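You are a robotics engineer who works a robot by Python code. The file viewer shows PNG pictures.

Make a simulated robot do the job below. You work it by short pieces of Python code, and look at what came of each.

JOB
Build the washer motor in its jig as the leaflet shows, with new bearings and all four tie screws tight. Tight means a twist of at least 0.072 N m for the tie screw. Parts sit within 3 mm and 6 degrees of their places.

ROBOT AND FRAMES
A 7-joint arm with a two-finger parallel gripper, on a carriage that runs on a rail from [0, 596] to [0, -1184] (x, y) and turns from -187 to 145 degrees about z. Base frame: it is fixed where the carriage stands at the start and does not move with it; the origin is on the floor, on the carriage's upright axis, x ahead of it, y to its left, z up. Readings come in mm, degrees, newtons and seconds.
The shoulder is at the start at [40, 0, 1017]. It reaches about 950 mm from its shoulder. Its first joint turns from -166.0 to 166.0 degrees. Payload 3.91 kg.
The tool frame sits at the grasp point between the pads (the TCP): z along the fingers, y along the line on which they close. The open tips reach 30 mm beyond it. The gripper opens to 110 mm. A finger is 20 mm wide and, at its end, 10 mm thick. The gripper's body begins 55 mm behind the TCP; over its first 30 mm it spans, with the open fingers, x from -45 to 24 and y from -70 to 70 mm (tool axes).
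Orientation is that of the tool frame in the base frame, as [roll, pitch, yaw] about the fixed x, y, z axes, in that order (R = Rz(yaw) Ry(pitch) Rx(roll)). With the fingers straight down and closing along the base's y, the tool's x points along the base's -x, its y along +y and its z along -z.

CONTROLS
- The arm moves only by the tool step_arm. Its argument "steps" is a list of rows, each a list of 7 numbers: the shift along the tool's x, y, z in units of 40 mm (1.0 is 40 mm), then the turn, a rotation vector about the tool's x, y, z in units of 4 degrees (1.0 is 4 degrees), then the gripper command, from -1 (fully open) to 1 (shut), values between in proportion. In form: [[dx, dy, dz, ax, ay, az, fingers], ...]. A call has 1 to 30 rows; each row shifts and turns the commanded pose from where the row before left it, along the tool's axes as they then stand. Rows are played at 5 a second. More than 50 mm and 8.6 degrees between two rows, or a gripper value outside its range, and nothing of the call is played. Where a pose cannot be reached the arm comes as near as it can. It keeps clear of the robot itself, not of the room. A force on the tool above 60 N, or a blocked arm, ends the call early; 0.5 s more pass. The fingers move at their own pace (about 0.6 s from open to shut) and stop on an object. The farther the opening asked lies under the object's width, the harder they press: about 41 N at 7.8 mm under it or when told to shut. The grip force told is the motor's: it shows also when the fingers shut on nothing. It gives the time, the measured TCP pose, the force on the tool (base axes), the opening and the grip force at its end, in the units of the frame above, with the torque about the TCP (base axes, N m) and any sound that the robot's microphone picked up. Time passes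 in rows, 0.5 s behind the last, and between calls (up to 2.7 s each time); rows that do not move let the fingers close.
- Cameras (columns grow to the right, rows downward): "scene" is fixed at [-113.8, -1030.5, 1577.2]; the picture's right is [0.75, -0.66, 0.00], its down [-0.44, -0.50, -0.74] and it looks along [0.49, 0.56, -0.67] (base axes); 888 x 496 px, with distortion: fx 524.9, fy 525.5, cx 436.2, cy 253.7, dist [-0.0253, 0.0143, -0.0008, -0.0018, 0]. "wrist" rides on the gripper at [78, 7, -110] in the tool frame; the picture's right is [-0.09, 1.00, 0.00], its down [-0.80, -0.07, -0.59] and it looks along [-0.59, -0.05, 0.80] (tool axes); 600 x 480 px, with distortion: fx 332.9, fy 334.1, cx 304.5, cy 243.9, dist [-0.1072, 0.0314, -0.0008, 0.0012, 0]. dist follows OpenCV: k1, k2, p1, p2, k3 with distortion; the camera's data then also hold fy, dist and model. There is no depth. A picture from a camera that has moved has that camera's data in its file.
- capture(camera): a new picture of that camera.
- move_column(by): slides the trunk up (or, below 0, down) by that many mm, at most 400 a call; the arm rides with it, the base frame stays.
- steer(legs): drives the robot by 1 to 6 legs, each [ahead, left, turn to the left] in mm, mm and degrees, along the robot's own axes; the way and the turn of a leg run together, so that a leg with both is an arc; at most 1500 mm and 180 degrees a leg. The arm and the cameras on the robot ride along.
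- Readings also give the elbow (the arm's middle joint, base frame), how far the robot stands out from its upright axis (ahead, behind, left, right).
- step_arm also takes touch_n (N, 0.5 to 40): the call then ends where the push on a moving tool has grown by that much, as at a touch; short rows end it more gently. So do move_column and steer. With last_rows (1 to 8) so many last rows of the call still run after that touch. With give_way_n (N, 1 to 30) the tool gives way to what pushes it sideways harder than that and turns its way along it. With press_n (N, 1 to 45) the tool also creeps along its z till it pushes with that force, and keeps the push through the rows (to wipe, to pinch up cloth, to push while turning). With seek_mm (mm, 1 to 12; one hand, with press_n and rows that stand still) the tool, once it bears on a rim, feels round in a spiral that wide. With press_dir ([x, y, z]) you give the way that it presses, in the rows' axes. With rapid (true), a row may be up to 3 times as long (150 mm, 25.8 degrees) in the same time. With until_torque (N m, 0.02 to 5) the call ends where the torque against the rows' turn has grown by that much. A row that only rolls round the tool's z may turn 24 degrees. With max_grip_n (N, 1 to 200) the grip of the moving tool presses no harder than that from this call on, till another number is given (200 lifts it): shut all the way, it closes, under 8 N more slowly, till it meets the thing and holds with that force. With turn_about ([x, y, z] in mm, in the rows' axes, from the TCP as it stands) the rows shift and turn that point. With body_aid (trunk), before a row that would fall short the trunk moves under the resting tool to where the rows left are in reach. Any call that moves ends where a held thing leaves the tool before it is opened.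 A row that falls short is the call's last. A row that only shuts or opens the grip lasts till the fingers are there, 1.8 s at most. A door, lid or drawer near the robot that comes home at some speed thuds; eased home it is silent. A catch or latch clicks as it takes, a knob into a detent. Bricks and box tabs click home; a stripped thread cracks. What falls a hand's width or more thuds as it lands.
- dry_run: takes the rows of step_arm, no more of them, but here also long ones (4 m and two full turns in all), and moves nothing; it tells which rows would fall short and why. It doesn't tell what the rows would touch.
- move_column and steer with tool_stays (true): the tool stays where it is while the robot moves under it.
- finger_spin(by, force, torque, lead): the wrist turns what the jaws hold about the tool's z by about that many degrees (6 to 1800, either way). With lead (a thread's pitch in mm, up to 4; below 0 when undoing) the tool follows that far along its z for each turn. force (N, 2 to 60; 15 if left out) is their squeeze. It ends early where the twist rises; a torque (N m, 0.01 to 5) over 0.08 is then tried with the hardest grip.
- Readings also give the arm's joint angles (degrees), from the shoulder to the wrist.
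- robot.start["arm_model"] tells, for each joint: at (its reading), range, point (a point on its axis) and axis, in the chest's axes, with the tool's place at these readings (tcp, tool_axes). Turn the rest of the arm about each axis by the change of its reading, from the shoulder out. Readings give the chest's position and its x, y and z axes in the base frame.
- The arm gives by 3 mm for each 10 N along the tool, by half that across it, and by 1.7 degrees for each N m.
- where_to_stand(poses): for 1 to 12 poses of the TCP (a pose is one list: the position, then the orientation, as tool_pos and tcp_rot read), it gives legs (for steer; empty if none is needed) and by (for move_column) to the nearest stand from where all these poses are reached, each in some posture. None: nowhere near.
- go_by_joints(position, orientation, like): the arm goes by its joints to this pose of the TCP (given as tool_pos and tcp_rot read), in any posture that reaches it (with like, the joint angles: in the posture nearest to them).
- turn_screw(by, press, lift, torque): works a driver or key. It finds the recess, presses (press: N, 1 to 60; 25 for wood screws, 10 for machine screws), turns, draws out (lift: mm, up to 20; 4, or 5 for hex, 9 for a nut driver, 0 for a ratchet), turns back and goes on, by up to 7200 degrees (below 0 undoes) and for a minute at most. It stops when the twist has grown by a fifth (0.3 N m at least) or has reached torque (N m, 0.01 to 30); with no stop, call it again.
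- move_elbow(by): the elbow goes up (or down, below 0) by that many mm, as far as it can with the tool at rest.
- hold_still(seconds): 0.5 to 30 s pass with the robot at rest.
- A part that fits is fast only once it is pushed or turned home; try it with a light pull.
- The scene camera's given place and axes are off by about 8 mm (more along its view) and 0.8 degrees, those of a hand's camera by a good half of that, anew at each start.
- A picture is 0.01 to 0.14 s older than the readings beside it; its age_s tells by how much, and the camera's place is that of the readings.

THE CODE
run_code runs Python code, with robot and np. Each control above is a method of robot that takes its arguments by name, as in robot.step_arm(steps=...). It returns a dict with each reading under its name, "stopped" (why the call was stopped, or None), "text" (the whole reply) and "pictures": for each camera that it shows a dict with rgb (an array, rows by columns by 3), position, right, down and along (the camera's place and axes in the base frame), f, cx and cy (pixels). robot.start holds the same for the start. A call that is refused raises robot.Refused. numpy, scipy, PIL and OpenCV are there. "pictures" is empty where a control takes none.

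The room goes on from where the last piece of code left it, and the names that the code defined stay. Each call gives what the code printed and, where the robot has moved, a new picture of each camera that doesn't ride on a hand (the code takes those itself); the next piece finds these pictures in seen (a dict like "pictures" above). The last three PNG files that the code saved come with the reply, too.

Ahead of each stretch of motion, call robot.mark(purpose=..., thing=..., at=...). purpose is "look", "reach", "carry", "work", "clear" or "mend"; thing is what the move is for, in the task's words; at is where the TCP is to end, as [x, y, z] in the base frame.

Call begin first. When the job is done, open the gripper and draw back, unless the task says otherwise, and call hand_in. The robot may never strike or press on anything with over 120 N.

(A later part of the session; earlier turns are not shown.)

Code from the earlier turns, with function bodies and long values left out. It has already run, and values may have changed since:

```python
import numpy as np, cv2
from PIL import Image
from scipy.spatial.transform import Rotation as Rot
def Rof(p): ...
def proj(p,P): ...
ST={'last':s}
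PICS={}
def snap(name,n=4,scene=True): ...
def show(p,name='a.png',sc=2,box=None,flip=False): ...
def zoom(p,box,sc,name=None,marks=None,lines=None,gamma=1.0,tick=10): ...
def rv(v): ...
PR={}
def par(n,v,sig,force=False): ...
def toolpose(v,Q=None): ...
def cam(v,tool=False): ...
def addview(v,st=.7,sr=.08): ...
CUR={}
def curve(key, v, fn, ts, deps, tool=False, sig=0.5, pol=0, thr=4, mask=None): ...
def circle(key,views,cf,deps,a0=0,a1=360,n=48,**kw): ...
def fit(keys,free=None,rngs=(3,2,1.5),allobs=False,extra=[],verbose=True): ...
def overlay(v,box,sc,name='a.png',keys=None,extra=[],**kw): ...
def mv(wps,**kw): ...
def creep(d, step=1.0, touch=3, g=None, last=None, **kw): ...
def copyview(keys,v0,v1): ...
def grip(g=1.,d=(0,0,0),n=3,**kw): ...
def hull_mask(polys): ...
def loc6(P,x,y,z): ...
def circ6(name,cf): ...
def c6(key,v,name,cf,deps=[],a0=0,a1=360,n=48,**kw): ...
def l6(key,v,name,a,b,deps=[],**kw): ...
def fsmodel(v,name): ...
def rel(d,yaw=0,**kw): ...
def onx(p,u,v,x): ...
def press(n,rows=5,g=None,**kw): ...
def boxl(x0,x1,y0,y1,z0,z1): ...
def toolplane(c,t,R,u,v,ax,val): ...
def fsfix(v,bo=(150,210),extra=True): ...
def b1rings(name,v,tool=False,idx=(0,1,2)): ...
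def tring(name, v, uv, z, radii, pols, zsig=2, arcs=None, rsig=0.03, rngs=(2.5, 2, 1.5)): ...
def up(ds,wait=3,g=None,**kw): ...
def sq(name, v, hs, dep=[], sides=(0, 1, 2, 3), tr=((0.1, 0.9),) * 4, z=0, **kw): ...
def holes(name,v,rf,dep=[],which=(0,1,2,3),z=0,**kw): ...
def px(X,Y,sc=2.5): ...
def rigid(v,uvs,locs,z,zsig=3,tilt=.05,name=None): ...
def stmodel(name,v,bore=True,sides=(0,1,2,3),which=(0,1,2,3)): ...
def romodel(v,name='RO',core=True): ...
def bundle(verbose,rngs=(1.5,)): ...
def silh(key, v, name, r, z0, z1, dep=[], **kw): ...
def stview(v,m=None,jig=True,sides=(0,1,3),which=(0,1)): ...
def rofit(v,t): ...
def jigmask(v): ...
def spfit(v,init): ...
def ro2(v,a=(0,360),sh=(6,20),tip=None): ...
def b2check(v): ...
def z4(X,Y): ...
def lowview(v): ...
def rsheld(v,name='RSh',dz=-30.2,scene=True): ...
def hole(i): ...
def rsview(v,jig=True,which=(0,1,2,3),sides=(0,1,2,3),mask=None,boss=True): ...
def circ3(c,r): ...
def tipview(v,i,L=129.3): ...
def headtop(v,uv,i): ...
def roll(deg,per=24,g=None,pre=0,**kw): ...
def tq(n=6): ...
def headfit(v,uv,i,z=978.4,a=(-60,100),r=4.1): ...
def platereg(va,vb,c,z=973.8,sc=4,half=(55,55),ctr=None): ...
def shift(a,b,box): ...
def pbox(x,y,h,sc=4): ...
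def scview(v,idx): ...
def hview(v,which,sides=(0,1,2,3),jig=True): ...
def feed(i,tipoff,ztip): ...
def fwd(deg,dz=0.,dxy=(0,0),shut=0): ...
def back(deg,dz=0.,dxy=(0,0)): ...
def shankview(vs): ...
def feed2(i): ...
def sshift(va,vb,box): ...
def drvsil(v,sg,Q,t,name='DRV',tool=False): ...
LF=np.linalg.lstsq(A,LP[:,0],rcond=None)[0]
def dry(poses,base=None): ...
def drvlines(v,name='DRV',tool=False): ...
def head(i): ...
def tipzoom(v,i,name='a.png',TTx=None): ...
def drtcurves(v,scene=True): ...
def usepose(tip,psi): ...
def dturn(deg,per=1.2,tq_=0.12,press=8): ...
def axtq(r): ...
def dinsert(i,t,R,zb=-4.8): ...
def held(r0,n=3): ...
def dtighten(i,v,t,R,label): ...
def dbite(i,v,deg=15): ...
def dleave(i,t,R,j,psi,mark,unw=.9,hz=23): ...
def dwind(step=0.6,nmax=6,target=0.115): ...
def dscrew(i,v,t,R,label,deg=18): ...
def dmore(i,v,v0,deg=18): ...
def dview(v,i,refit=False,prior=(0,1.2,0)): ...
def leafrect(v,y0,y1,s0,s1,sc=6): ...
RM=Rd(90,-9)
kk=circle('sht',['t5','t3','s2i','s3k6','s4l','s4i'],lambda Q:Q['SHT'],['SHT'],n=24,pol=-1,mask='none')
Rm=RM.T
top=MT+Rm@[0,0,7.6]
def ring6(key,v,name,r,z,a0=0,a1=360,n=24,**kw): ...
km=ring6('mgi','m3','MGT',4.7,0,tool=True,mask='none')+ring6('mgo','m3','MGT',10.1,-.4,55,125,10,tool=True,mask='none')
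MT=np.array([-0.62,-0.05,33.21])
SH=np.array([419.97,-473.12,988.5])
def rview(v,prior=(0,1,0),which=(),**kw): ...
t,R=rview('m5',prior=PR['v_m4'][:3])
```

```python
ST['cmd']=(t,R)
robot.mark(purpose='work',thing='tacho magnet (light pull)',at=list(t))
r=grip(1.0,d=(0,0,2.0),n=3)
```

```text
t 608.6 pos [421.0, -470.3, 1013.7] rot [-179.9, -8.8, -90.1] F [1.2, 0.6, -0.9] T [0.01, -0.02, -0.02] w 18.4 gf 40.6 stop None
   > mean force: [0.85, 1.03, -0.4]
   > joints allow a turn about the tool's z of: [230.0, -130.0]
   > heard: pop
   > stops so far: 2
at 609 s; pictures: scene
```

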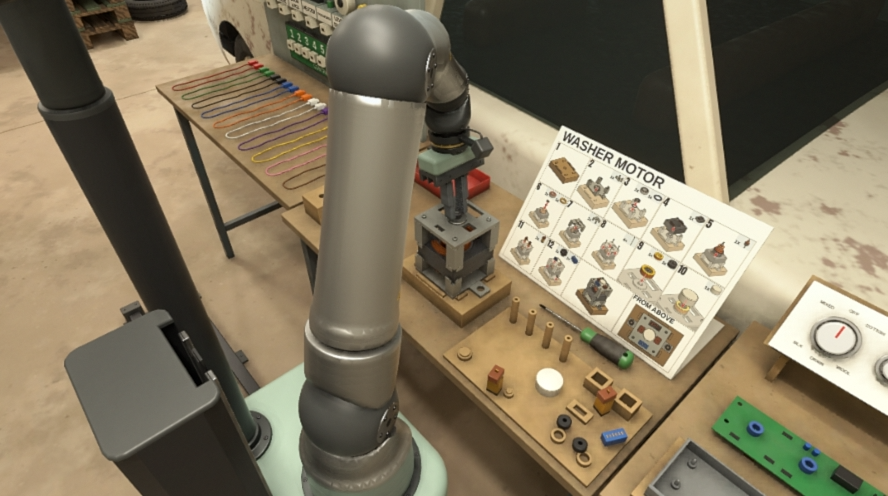

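```python
robot.mark(purpose='mend',thing='tacho magnet (pull freed it)',at=list(t))
r=creep([0,0,9.5],step=4,touch=0)
p=snap('m6',8,scene=False)
t,R=rview('m6',prior=PR['v_m4'][:3]);off=t+R@MT-SH;print(off)
ST['cmd']=(t,R)
if np.hypot(*off[:2])>0.7: r=creep([-off[0]*.7,-off[1]*.7,0],step=2,touch=0)
r=creep([0,0,-(off[2]+12.5)],step=1.3,touch=5)
p=snap('m7',8,scene=False)
t,R=rview('m7',prior=PR['v_m5'][:3]);print(t+R@MT-SH)
```

```text
t 609.7 pos [419.9, -470.5, 1023.9] rot [-179.9, -8.8, -90.1] F [-0.2, 0.2, -0.7] T [-0.01, 0.0, -0.02] w 18.4 gf 40.8 stop None
   > joints allow a turn about the tool's z of: [230.0, -130.0]
   > stops so far: 2
v_m6 [-0.26  1.01  0.59 -0.02  0.    0.07] +- [0.12 0.11 0.18 0.08 0.08 0.07]
[-0.11 -0.15  2.1 ]
t 611.3 pos [419.7, -470.5, 1020.7] rot [-179.9, -8.8, -90.1] F [-0.3, 1.4, 0.2] T [-0.01, 0.03, 0.0] w 18.4 gf 40.7 stop stopped in row 6: the force on the tool changed by as much as was asked; the commanded pose now lies on the row's line, as far along as the tool got
   > joints allow a turn about the tool's z of: [230.0, -130.0]
   > stops so far: 2
   > stopped in row 6: the force on the tool changed by as much as was asked; the commanded pose now lies on the row's line, as far along as the tool got
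v_m7 [ 0.89  1.52  0.78 -0.01 -0.02  0.08] +- [0.12 0.11 0.17 0.08 0.08 0.07]
[-0.18  0.46 -1.27]
at 611 s; pictures: scene
```

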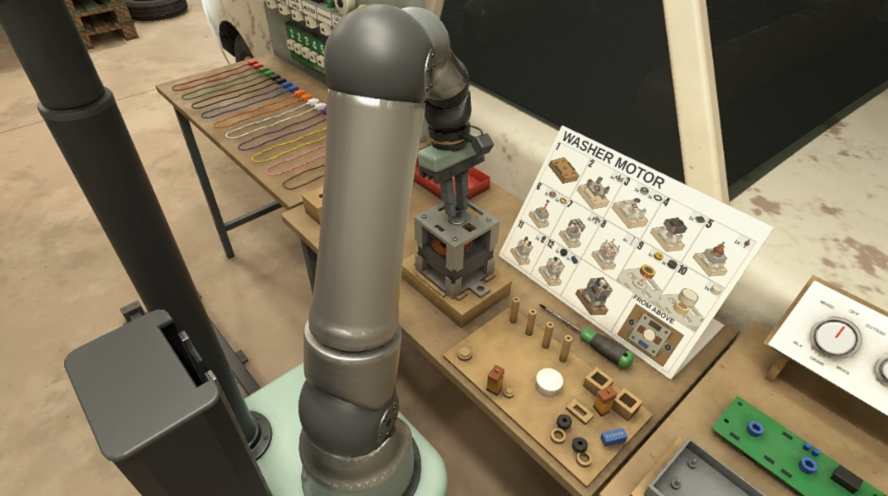

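```python
ST['cmd']=(t,R)
r=creep([0,0.6,0],step=2,touch=0)
r=creep([0,0,-11.5],step=1.2,touch=6)
p=snap('m8',8,scene=False)
t,R=rview('m8',prior=PR['v_m5'][:3]);print(t+R@MT-SH)
```

```text
t 611.5 pos [419.7, -470.5, 1020.7] rot [-179.9, -8.8, -90.1] F [0.3, 1.8, 0.7] T [0.01, -0.02, 0.01] w 18.4 gf 41.4 stop None
   > joints allow a turn about the tool's z of: [230.0, -130.0]
   > stops so far: 2
t 613.8 pos [420.2, -469.7, 1012.1] rot [-179.9, -8.9, -90.1] F [-0.7, -0.2, 5.5] T [-0.03, 0.05, 0.01] w 18.4 gf 41.2 stop None
   > joints allow a turn about the tool's z of: [230.0, -130.0]
   > heard: snap
   > stops so far: 2
v_m8 [-0.34  1.82 -0.34 -0.01  0.    0.06] +- [0.11 0.09 0.16 0.08 0.08 0.06]
[ -0.08   1.05 -10.14]
at 614 s; pictures: scene
```

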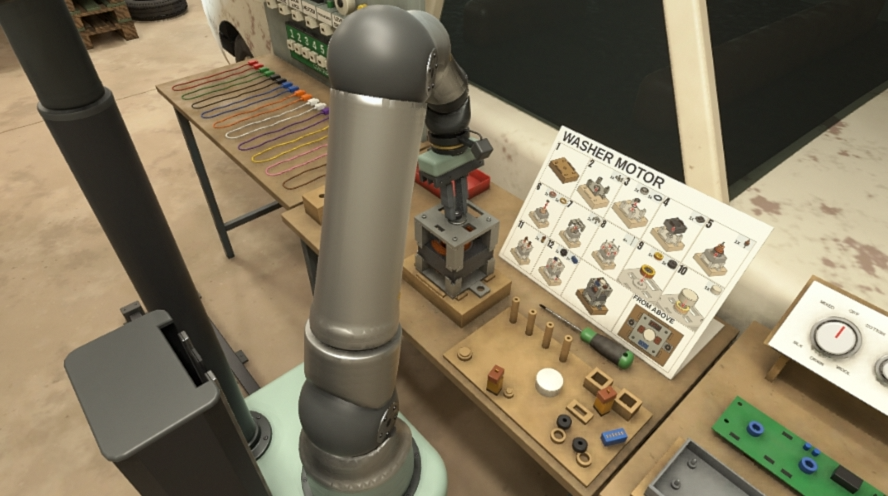

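```python
ST['cmd']=(t,R)
robot.mark(purpose='work',thing='tacho magnet (press home, light pull)',at=list(t))
r=grip(1.0,d=(0,0,-1.6),n=2)
p=snap('m9',4,scene=False);t1,R1=rview('m9',prior=PR['v_m8'][:3]);print(t1+R1@MT-SH)
f=r['wrist_force'][2]
r=grip(1.0,d=(0,0,max(0,f-3)*0.3),n=2,max_grip_n=2)
r=grip(1.0,d=(0,0,2.0),n=3)
p=snap('m10',8,scene=False);t,R=rview('m10',prior=PR['v_m8'][:3]);print(t+R@MT-SH)
Image.fromarray(np.hstack([zoom(PICS[v],(270,160,335,235),10,None,gamma=.7) for v in('m9','m10')])).save('a.png')
```

```text
t 614.3 pos [420.2, -469.7, 1012.0] rot [-179.9, -8.9, -90.1] F [-1.0, -0.2, 10.1] T [-0.1, 0.04, -0.02] w 18.4 gf 41.3 stop None
   > joints allow a turn about the tool's z of: [230.0, -130.0]
   > stops so far: 2
v_m9 [-0.41  1.74 -0.31 -0.01  0.    0.07] +- [0.11 0.09 0.16 0.08 0.08 0.06]
[ -0.06   1.1  -10.13]
t 614.8 pos [420.3, -469.6, 1011.6] rot [-180.0, -9.2, -90.0] F [0.0, 0.3, 2.5] T [-0.01, 0.02, 0.04] w 18.9 gf 4.5 stop None
   > joints allow a turn about the tool's z of: [230.0, -130.0]
   > stops so far: 2
t 615.5 pos [420.2, -469.7, 1011.7] rot [-180.0, -9.2, -90.0] F [0.6, -0.6, -3.3] T [0.02, -0.04, 0.0] w 18.9 gf 5.3 stop None
   > mean force: [0.12, -0.14, -1.84]
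   > joints allow a turn about the tool's z of: [230.0, -130.0]
   > stops so far: 2
v_m10 [-0.37  1.74 -0.31 -0.01  0.    0.05] +- [0.11 0.09 0.15 0.08 0.08 0.06]
[ -0.02   1.08 -10.47]
at 616 s; pictures: scene, a.png
```

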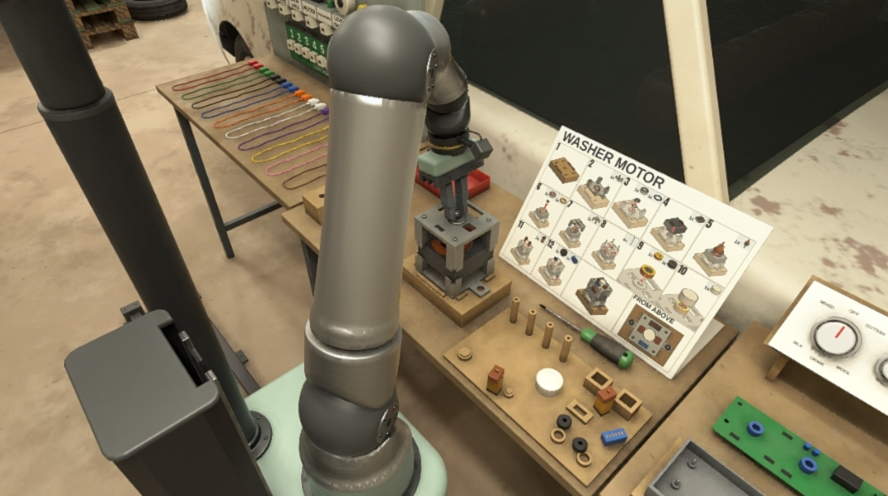

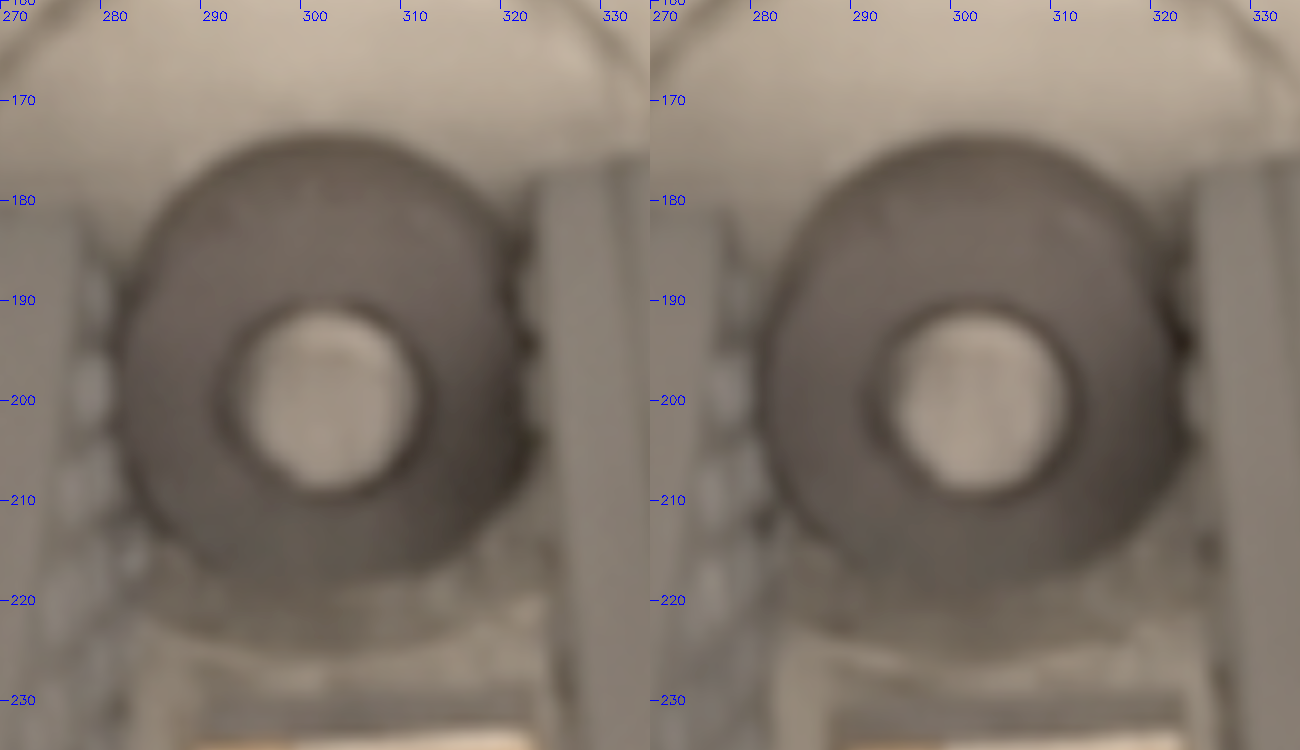

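```python
import inspect
snap('n0')
show(PICS['S_n0'],'a.png',2)
show(PICS['n0'],'b.png',2)
print([k for k in CUR if 'coil' in str(k).lower() or 'COIL' in str(k)])
print({k:v for k,v in PR.items() if not k.startswith('v_')})
```

```text
[('COILo', 'jig'), ('COILo', 'S_start'), ('COILo', 'fs'), ('COILi', 'jig'), ('COILi', 'S_start'), ('COILi', 'fs'), ('COILo', 'fs2'), ('COILi', 'fs2'), ('COILo', 'fs3'), ('COILi', 'fs3'), ('COILo', 'b1'), ('COILi', 'b1'), ('COILo', 'ro'), ('COILi', 'ro'), ('COILo', 'ro2'), ('COILi', 'ro2'), ('COILo', 's1h'), ('COILi', 's1h')]
{'mount': array([-2.51,  1.51,  2.41,  0.38, -0.54,  0.01]), 'scam': array([ 5.96, 10.2 , -8.79,  0.07, -0.23,  0.3 ]), 'fing': array([ 0.95, 29.19,  9.53]), 'jc1': array([ 354.36, -567.13,  834.49]), 'jc2': array([ 353.5 , -376.74,  837.97]), 'jc3': array([ 491.37, -374.84,  833.74]), 'jc4': array([ 491.1 , -567.2 ,  833.99]), 'jh': array([ 421.5 , -471.49,  836.17]), 'ww': array([ 335.83, -533.11,  796.95]), 'b1': array([ 324.42, -464.44,  805.51]), 'coil': array([ 336.09, -358.02,  810.44]), 'sp': array([ 350.68, -583.28,  803.47]), 'boss': array([ 347.9 , -229.19,  812.14]), 'e1': array([ 348.13, -302.96,  807.59]), 'e2': array([ 347.16, -156.94,  811.07]), 'ph3': array([ 389.15, -271.48,  837.81]), 'rh1': array([ 449.45, -290.56,  863.84]), 'rh2': array([ 449.29, -206.72,  863.65]), 'rc': array([984.44, 371.39, 301.66]), 'blk': array([ 316.96, -129.33,  853.22]), 'l1': array([ 544.94, -478.43,  805.3 ]), 'l2': array([ 544.65, -898.93,  805.22]), 'l3': array([ 566.32, -828.8 ,  844.56]), 'l4': array([ 566.85, -791.59,  844.2 ]), 'l5': array([ 612.78, -768.66,  928.81]), 'WW': array([ 334.95, -534.98,  800.59,   16.64,   11.26]), 'COIL': array([ 335.91, -360.24,  812.05,   18.08,   10.92]), 'JH': array([ 419.85, -473.42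,  840.36,   12.12]), 'JIG': array([ 419.89, -473.49,  839.89,   -0.04,   67.64,   94.51]), 'FS': array([ 348.09, -231.16,  808.01,   -0.13]), 'FSd': array([73.88,  7.64, 22.82, 18.97,  7.4 ,  8.74]), 'FSp': array([55.51, 55.47, 41.92, 29.98,  4.38]), 'FSh': array([ 421.2 , -472.43,  867.88,    0.12,   -0.05,    0.43]), 'FSh2': array([ 420.41, -473.57,  848.47,    0.03,   -0.22,   -0.09]), 'B1': array([ 324.34, -466.52,  811.32,   16.79,   14.76,   10.4 ,    8.34]), 'B2': array([ 352.09, -685.66,  818.51,   13.27,    8.85]), 'SP': array([ 350.25, -583.07,  810.35,   11.45,    6.93]), 'FS2': array([ 420.33, -472.77,  848.16,   -0.13]), 'WWt': array([-3.67, -0.13, 28.5 , 17.08, 11.14]), 'WWs': array([ 420.93, -472.54,  849.21,   17.05,   11.1 ]), 'B1n': array([ 315.42, -527.6 ,  810.42]), 'B1t': array([ 0.28,  0.02, 23.35, 14.76, 10.45]), 'STA': array([ 488.26, -113.35,  852.19,   -0.  ,    0.  ,   -4.12]), 'STd': array([51.65,  4.04, 35.  ]), 'RS': array([ 491.07, -249.18,  864.07,    0.01,   -0.01,   -0.08]), 'RSd': array([55.62,  2.96, 18.08,  7.33,  4.21]), 'STh': array([ 421.05, -472.15,  918.63,   -0.15,    0.2 ,   -0.06]), 'RO': array([352.8 , -92.75, 943.88,  -0.17,   0.02,  -0.  ]), 'ROd': array([ 20.02,   8.71,   0.7 ,  33.75, -39.31,   3.92,  35.17]), 'ST2': array([ 420.92, -473.06,  918.39,   -0.01,   -0.  ,   -0.12]), 'ROh': array([ 420.91, -473.88,  953.31,   -0.15,    0.04,    0.  ]), 'ROs': array([ 7.75, 33.38,  5.98]), 'ROz': array([-32.53,  33.49]), 'SPT': array([ 349.52, -583.84,  808.57,  -24.12,    1.26,   -0.  ]), 'SPd': array([11.03,  6.61,  3.  ]), 'BRD': array([-593.49,  808.06,  275.  ,    0.03]), 'PEG': array([ 310.28, -621.2 ,  819.57,    9.43]), 'SPh': array([ 2.69,  0.02, 23.78, -0.62, 25.44,  0.  ]), 'RO2': array([ 419.97, -473.57,  953.45,    0.01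,    0.15,   -0.  ]), 'B2t': array([ 0.16,  0.05, 19.35, 13.28,  8.84]), 'RSh': array([ 420.44, -473.34,  973.84,    0.36,   -0.01,   -0.01]), 'HD': array([  4.46,  -1.  ,  -2.22,   2.25,   6.6 , -40.  ]), 'SC0': array([ 435.23, -623.22,  910.63,   -0.11,   -0.55,   -0.  ]), 'SC1': array([ 435.23, -663.43,  910.31,    0.18,   -0.71,    0.  ]), 'SC2': array([ 435.57, -703.86,  909.94,    0.05,   -0.36,   -0.  ]), 'SC3': array([ 435.09, -742.08,  911.37,   -0.16,    0.34,   -0.  ]), 'RS2': array([ 420.63, -473.04,  973.82,   -0.01,   -0.01,   -0.08]), 'HDs1j': array([ 377.92, -514.67,  978.4 ,    4.1 ]), 'HDt0': array([ 377.91, -514.52,  978.4 ,    4.1 ]), 'HDt2': array([ 377.93, -514.41,  978.4 ,    4.1 ]), 'HDt3': array([ 377.93, -514.3 ,  978.4 ,    4.1 ]), 'HDt4': array([ 378.04, -514.31,  978.4 ,    4.1 ]), 'HDt5': array([ 378.02, -514.39,  978.4 ,    4.1 ]), 'DRV': array([ 506.83, -627.36,  807.22,   86.8 ,    2.47,   -0.12]), 'DRVr': array([11.91, 13.46, 12.45, 12.84, 14.45, 15.99, 16.52, 16.43, 16.56, 16.61, 16.  ]), 'DRT': array([-128.35,   -0.34,  123.49,    0.2 ,  126.72,   -0.39]), 'DRs': array([2.89, 0.99]), 'MAG': array([ 589.28, -448.32,  806.85,   10.21,    4.69,  799.78]), 'SHT': array([ 419.97, -473.12,  987.63,    3.68]), 'MGT': array([   0.56,   -0.72,   25.7 , -122.61,  122.61,   -9.64])}
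at 616 s; pictures: a.png, b.png
```

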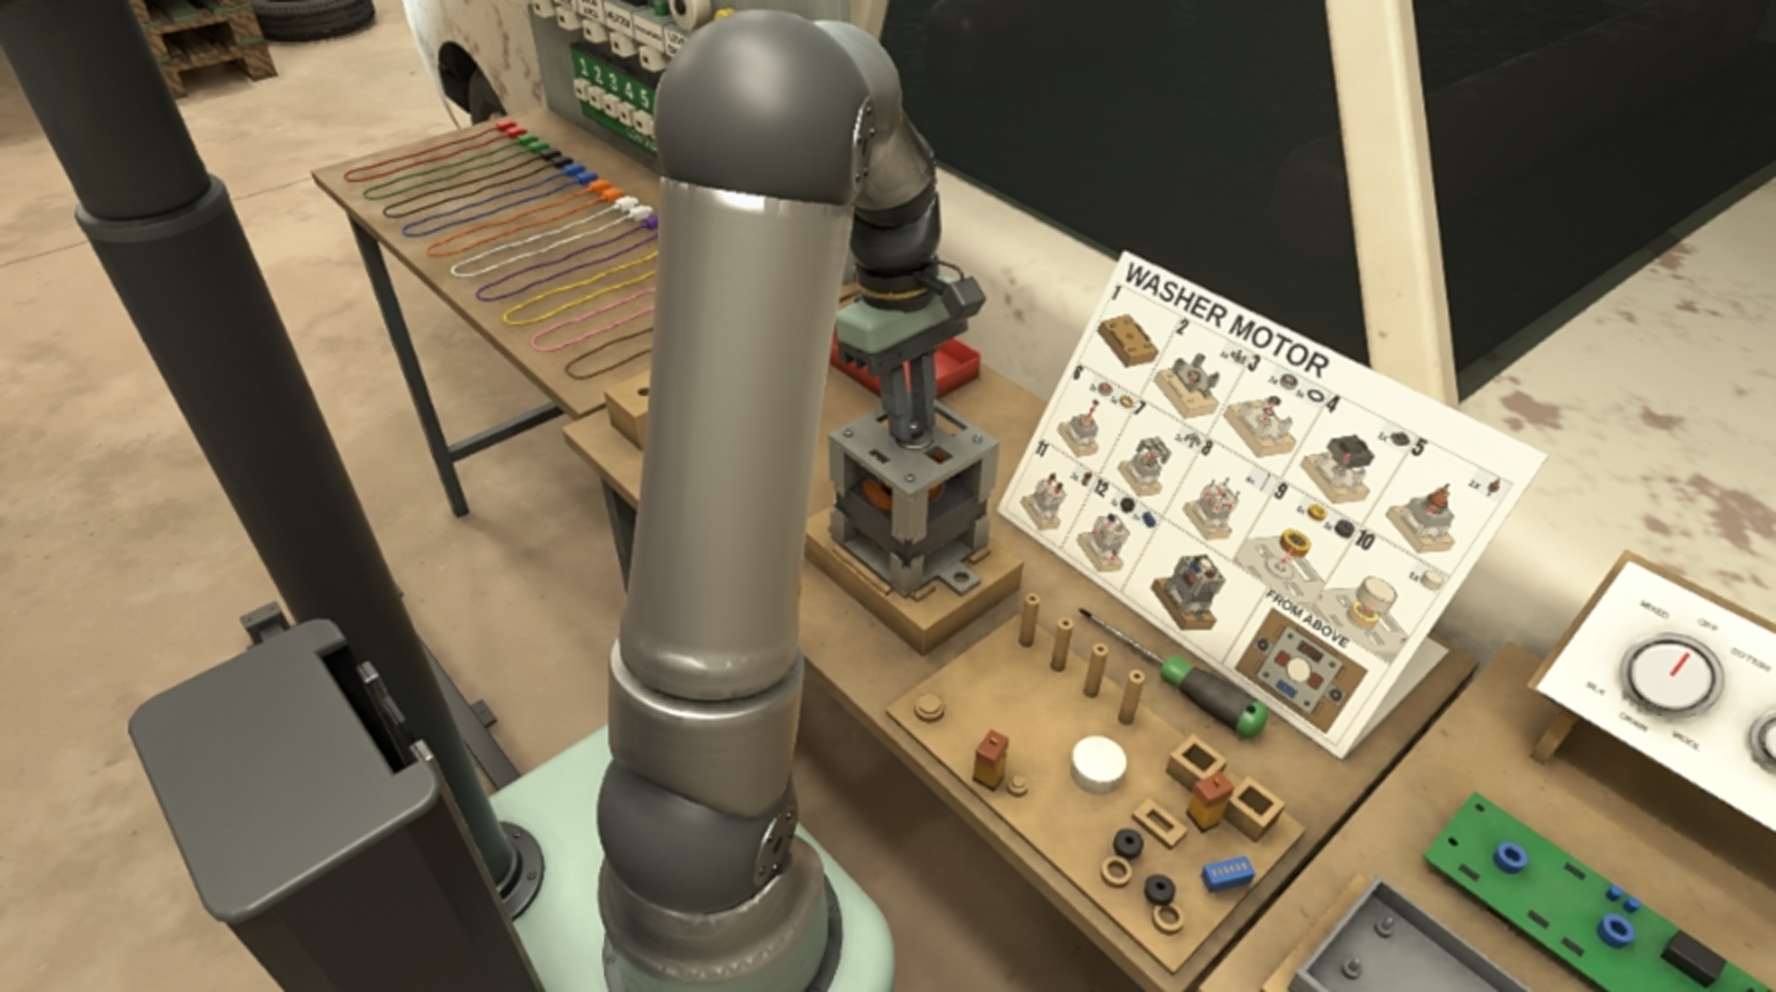

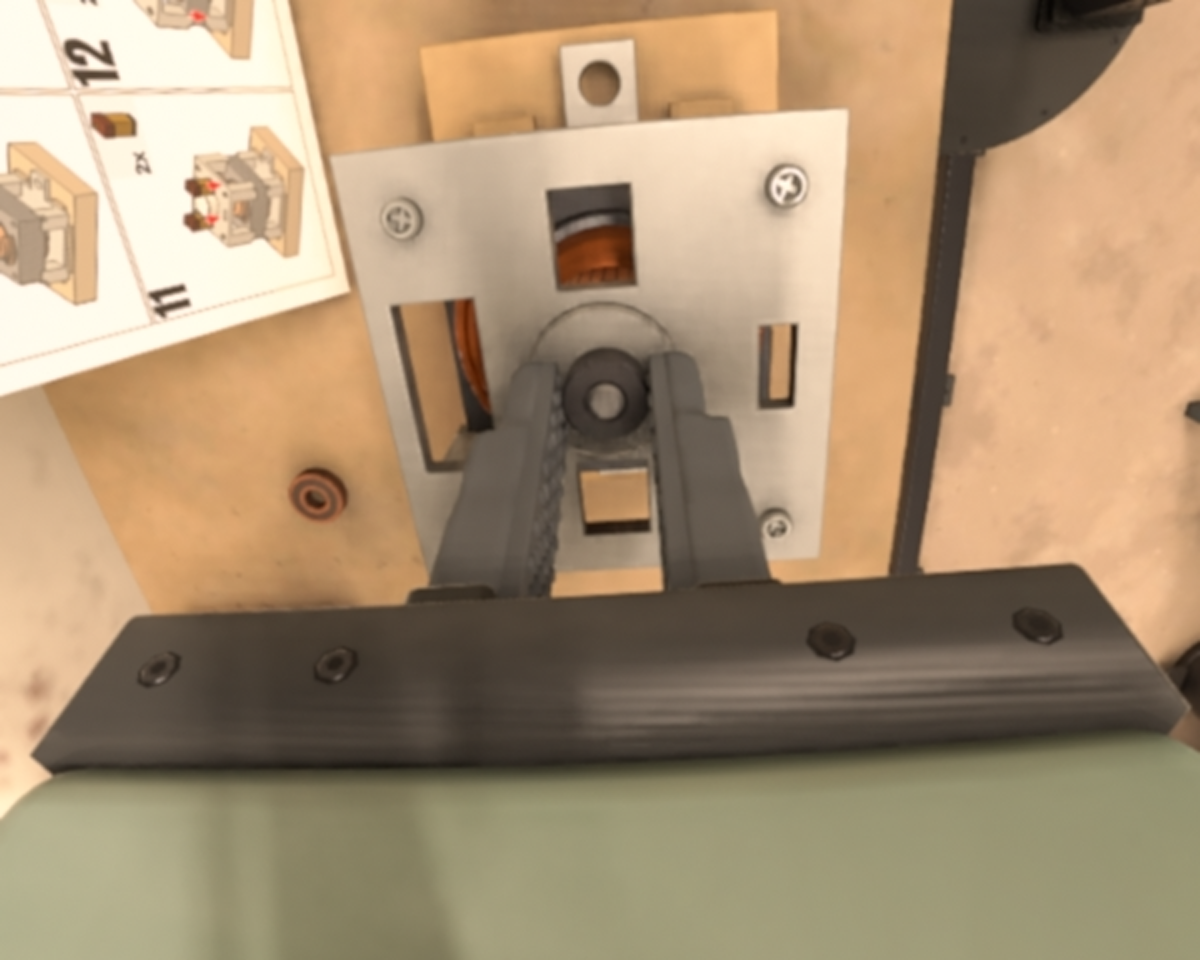

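```python
C=np.array([336,-360,811.5])
res=[]
for v in PICS:
    if v.startswith('S_'): continue
    p=PICS[v]
    c=(C-p['position'])@Rof(p)
    if c[2]<50: continue
    uv=proj(p,C)[0]
    if 25<uv[0]<575 and 25<uv[1]<290 and abs(c[0]/c[2])<1.1 and abs(c[1]/c[2])<.9: res.append((np.linalg.norm(c),v,uv.round()))
res.sort(key=lambda a:a[0]);print(res[:30])
ims=[]
for d,v,uv in res[:12]:
    s=30*333/d
    ims.append(cv2.putText(cv2.resize(zoom(PICS[v],(uv[0]-s,uv[1]-s,uv[0]+s,uv[1]+s),6,tick=1000),(400,400)),v,(5,390),0,.8,(255,0,0),2))
Image.fromarray(np.vstack([np.hstack(ims[i:i+4]) for i in (0,4,8)])).save('a.png')
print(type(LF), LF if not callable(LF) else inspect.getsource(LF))
```

```text
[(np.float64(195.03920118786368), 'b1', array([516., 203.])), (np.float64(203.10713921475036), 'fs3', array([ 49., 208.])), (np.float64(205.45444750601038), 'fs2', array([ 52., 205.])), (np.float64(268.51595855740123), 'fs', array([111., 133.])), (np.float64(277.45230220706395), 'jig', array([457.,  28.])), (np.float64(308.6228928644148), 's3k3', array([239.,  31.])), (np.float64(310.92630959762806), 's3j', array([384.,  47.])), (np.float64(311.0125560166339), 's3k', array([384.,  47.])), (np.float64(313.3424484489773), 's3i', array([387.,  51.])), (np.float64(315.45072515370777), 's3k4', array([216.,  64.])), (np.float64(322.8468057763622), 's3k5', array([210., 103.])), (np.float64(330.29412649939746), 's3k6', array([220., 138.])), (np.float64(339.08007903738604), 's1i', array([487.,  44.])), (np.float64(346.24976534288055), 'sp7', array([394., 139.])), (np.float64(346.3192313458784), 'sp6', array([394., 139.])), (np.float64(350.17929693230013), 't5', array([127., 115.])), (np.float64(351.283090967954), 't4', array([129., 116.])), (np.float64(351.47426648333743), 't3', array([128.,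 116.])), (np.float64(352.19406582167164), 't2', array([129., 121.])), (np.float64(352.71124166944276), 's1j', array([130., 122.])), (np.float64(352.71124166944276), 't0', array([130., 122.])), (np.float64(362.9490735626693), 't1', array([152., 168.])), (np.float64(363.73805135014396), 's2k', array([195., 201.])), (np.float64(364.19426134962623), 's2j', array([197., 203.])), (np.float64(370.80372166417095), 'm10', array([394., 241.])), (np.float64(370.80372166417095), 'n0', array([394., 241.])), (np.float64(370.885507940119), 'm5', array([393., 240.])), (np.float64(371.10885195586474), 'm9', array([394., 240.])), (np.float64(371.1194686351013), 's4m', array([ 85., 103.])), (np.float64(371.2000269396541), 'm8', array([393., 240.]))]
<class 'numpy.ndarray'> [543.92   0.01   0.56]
at 616 s; pictures: a.png
```

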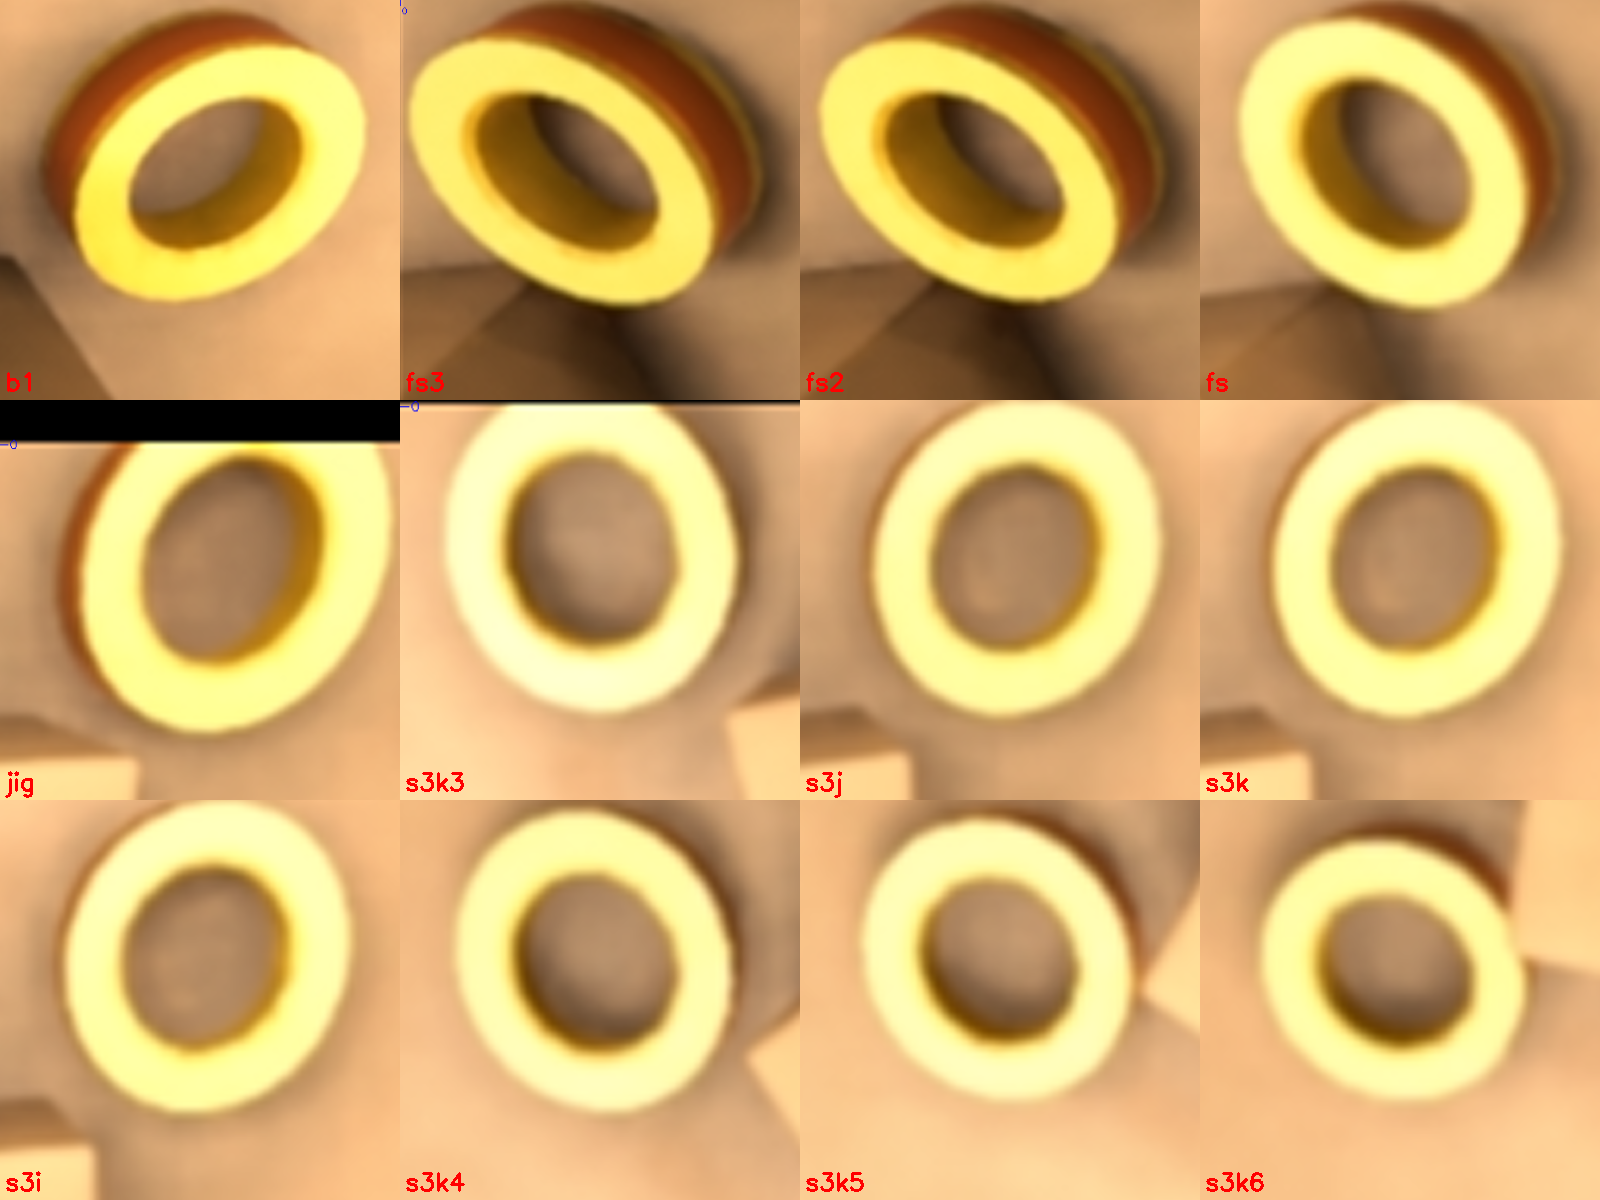

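```python
def lfp(y,z): return np.stack([LF[0]+LF[1]*(y+700)+LF[2]*(z-800),y,z],-1)
def lrect(v,y0,y1,z0,z1,sc):
    p=cam(v) if 'v_'+v in PR else PICS[v]
    k=np.hypot(1,LF[2])
    H=int((z1-z0)*k*sc);W=int((y1-y0)*sc)
    ys=y1-(np.arange(W)+.5)/sc; zs=z1-(np.arange(H)+.5)/sc/k
    Z,Y=np.meshgrid(zs,ys,indexing='ij');P=lfp(Y,Z).reshape(-1,3)
    c=(P-p['position'])@Rof(p)
    x=c[:,0]/c[:,2];y=c[:,1]/c[:,2];r2=x*x+y*y;k1,k2,p1,p2,k3=p['dist']
    f=1+k1*r2+k2*r2*r2+k3*r2**3
    u=(x*f+2*p1*x*y+p2*(r2+2*x*x))*p['f']+p['cx'];vv=(y*f+p1*(r2+2*y*y)+2*p2*x*y)*p['fy']+p['cy']
    bad=(c[:,2]<1)|(r2>2.5);u[bad]=-100
    return cv2.remap(p['rgb'],u.reshape(H,W).astype(np.float32),vv.reshape(H,W).astype(np.float32),cv2.INTER_CUBIC)
def bestviews(C,n=8,vmax=290,mar=25):
    res=[]
    for v in PICS:
        if v.startswith('S_'): continue
        p=PICS[v];c=(C-p['position'])@Rof(p)
        if c[2]<50: continue
        uv=proj(p,C)[0]
        if mar<uv[0]<600-mar and mar<uv[1]<vmax and abs(c[0]/c[2])<1.1 and abs(c[1]/c[2])<.9: res.append((round(float(c[2])),v,uv.round()))
    res.sort(key=lambda a:a[0]);return res[:n]
for y,z in[(-520,835),(-600,835),(-690,835),(-830,835),(-770,905),(-860,905)]:
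    print(y,z,bestviews(lfp(np.array(y*1.),np.array(z*1.)),6))
Image.fromarray(lrect('leaf',-905,-475,800,1060,3.6)).save('a.png')
```

```text
-520 835 [(130, 'm1', array([349.,  26.])), (231, 's2k', array([466.,  33.])), (232, 's2j', array([467.,  34.])), (258, 's3k4', array([553.,  93.])), (270, 's4l', array([428., 118.])), (276, 'm5', array([134., 107.]))]
-600 835 [(249, 's2k', array([546.,  80.])), (250, 's2j', array([546.,  81.])), (259, 's4m', array([466.,  95.])), (267, 'd0', array([462.,  93.])), (286, 's3g', array([436., 283.])), (287, 's4g', array([481., 278.]))]
-690 835 [(288, 'd1', array([248., 250.])), (290, 's3g', array([333., 290.])), (291, 's4g', array([380., 284.])), (295, 's4m', array([517., 167.])), (302, 's4', array([375., 274.])), (303, 'd0', array([512., 164.]))]
-830 835 [(114, 'd2', array([162., 214.])), (114, 'd3', array([162., 215.])), (114, 'd21', array([157., 209.])), (156, 'd1', array([194., 156.])), (307, 's4', array([224., 283.])), (312, 's3', array([185., 284.]))]
-770 905 [(325, 'leaf', array([236., 134.])), (393, 's4h2', array([110., 249.])), (397, 's4h', array([111., 249.])), (401, 's2h', array([ 52., 251.])), (403, 'ro3', array([ 85., 288.])), (433, 'd6', array([439., 106.]))]
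-860 905 [(106, 'd1', array([ 30., 285.])), (328, 'leaf', array([150., 143.])), (397, 's4h2', array([ 46., 253.])), (402, 's4h', array([ 49., 252.])), (438, 'd6', array([493.,  81.])), (440, 'd7', array([491.,  82.]))]
at 616 s; pictures: a.png
```

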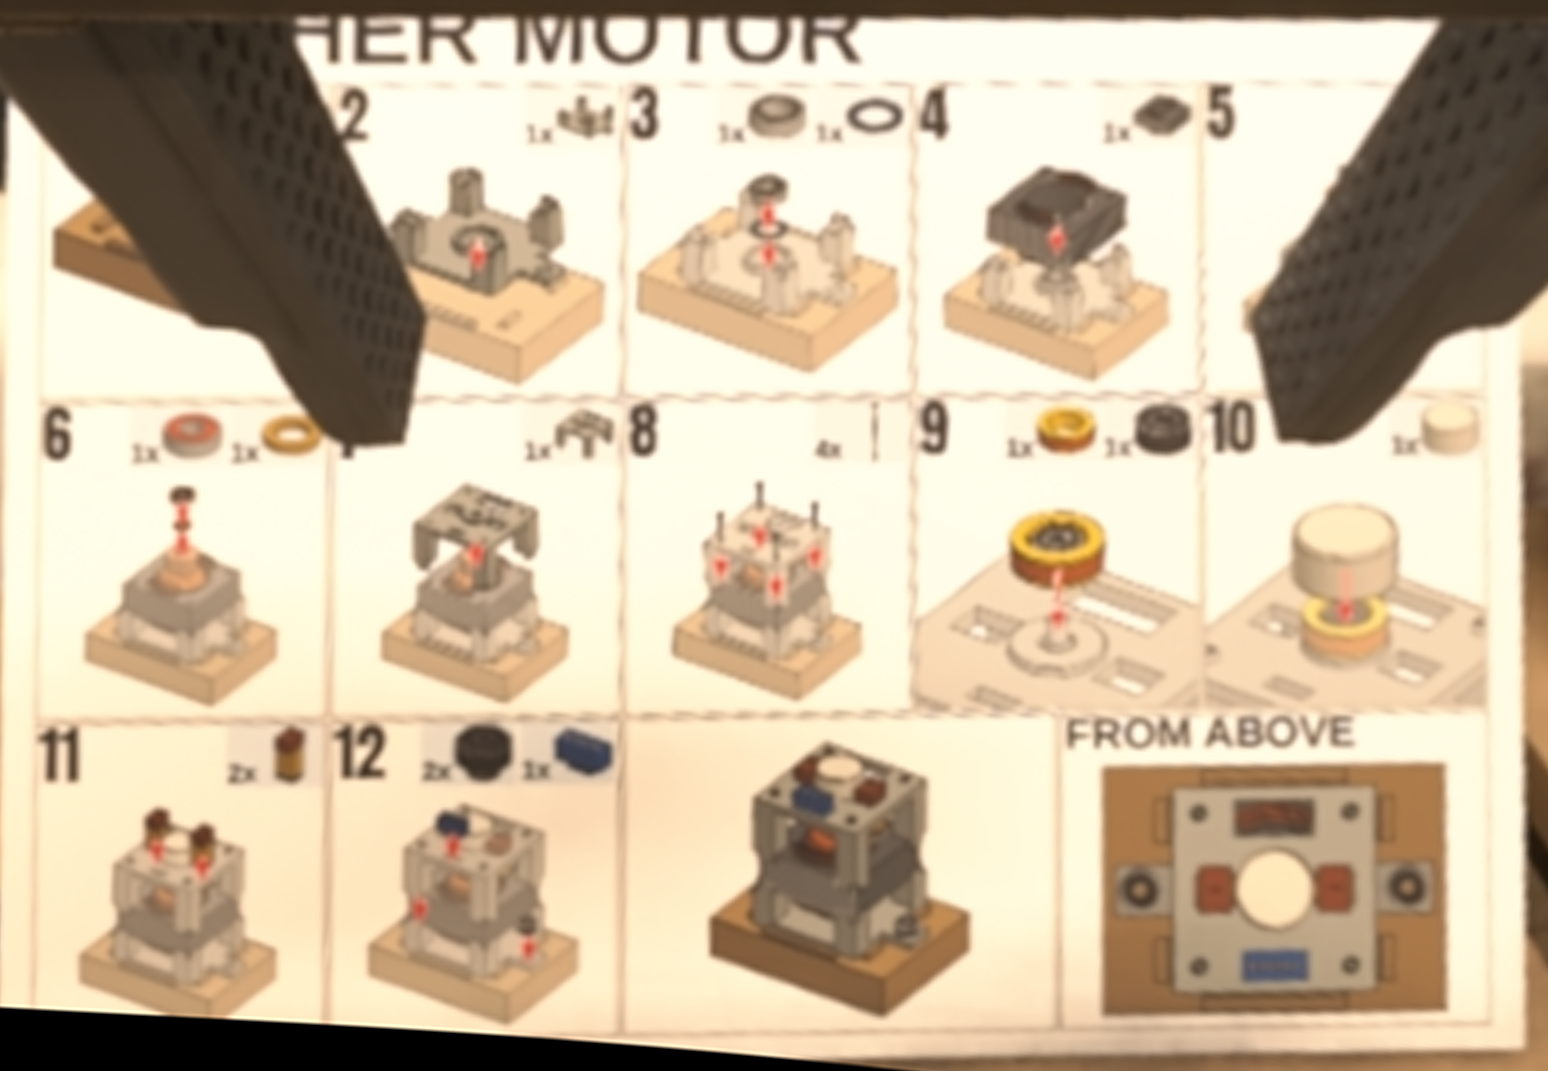

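```python
a=lrect('d1',-900,-720,800,970,6);b=lrect('d21',-900,-720,800,970,6)
Image.fromarray(np.hstack([a,b])).save('a.png')
a=lrect('m1',-660,-475,800,900,7);b=lrect('s2k',-660,-475,800,900,7)
Image.fromarray(np.vstack([a,b])).save('b.png')
a=lrect('leaf',-900,-720,800,970,7)
Image.fromarray(a).save('c.png')
```

```text
at 616 s; pictures: b.png, c.png
```

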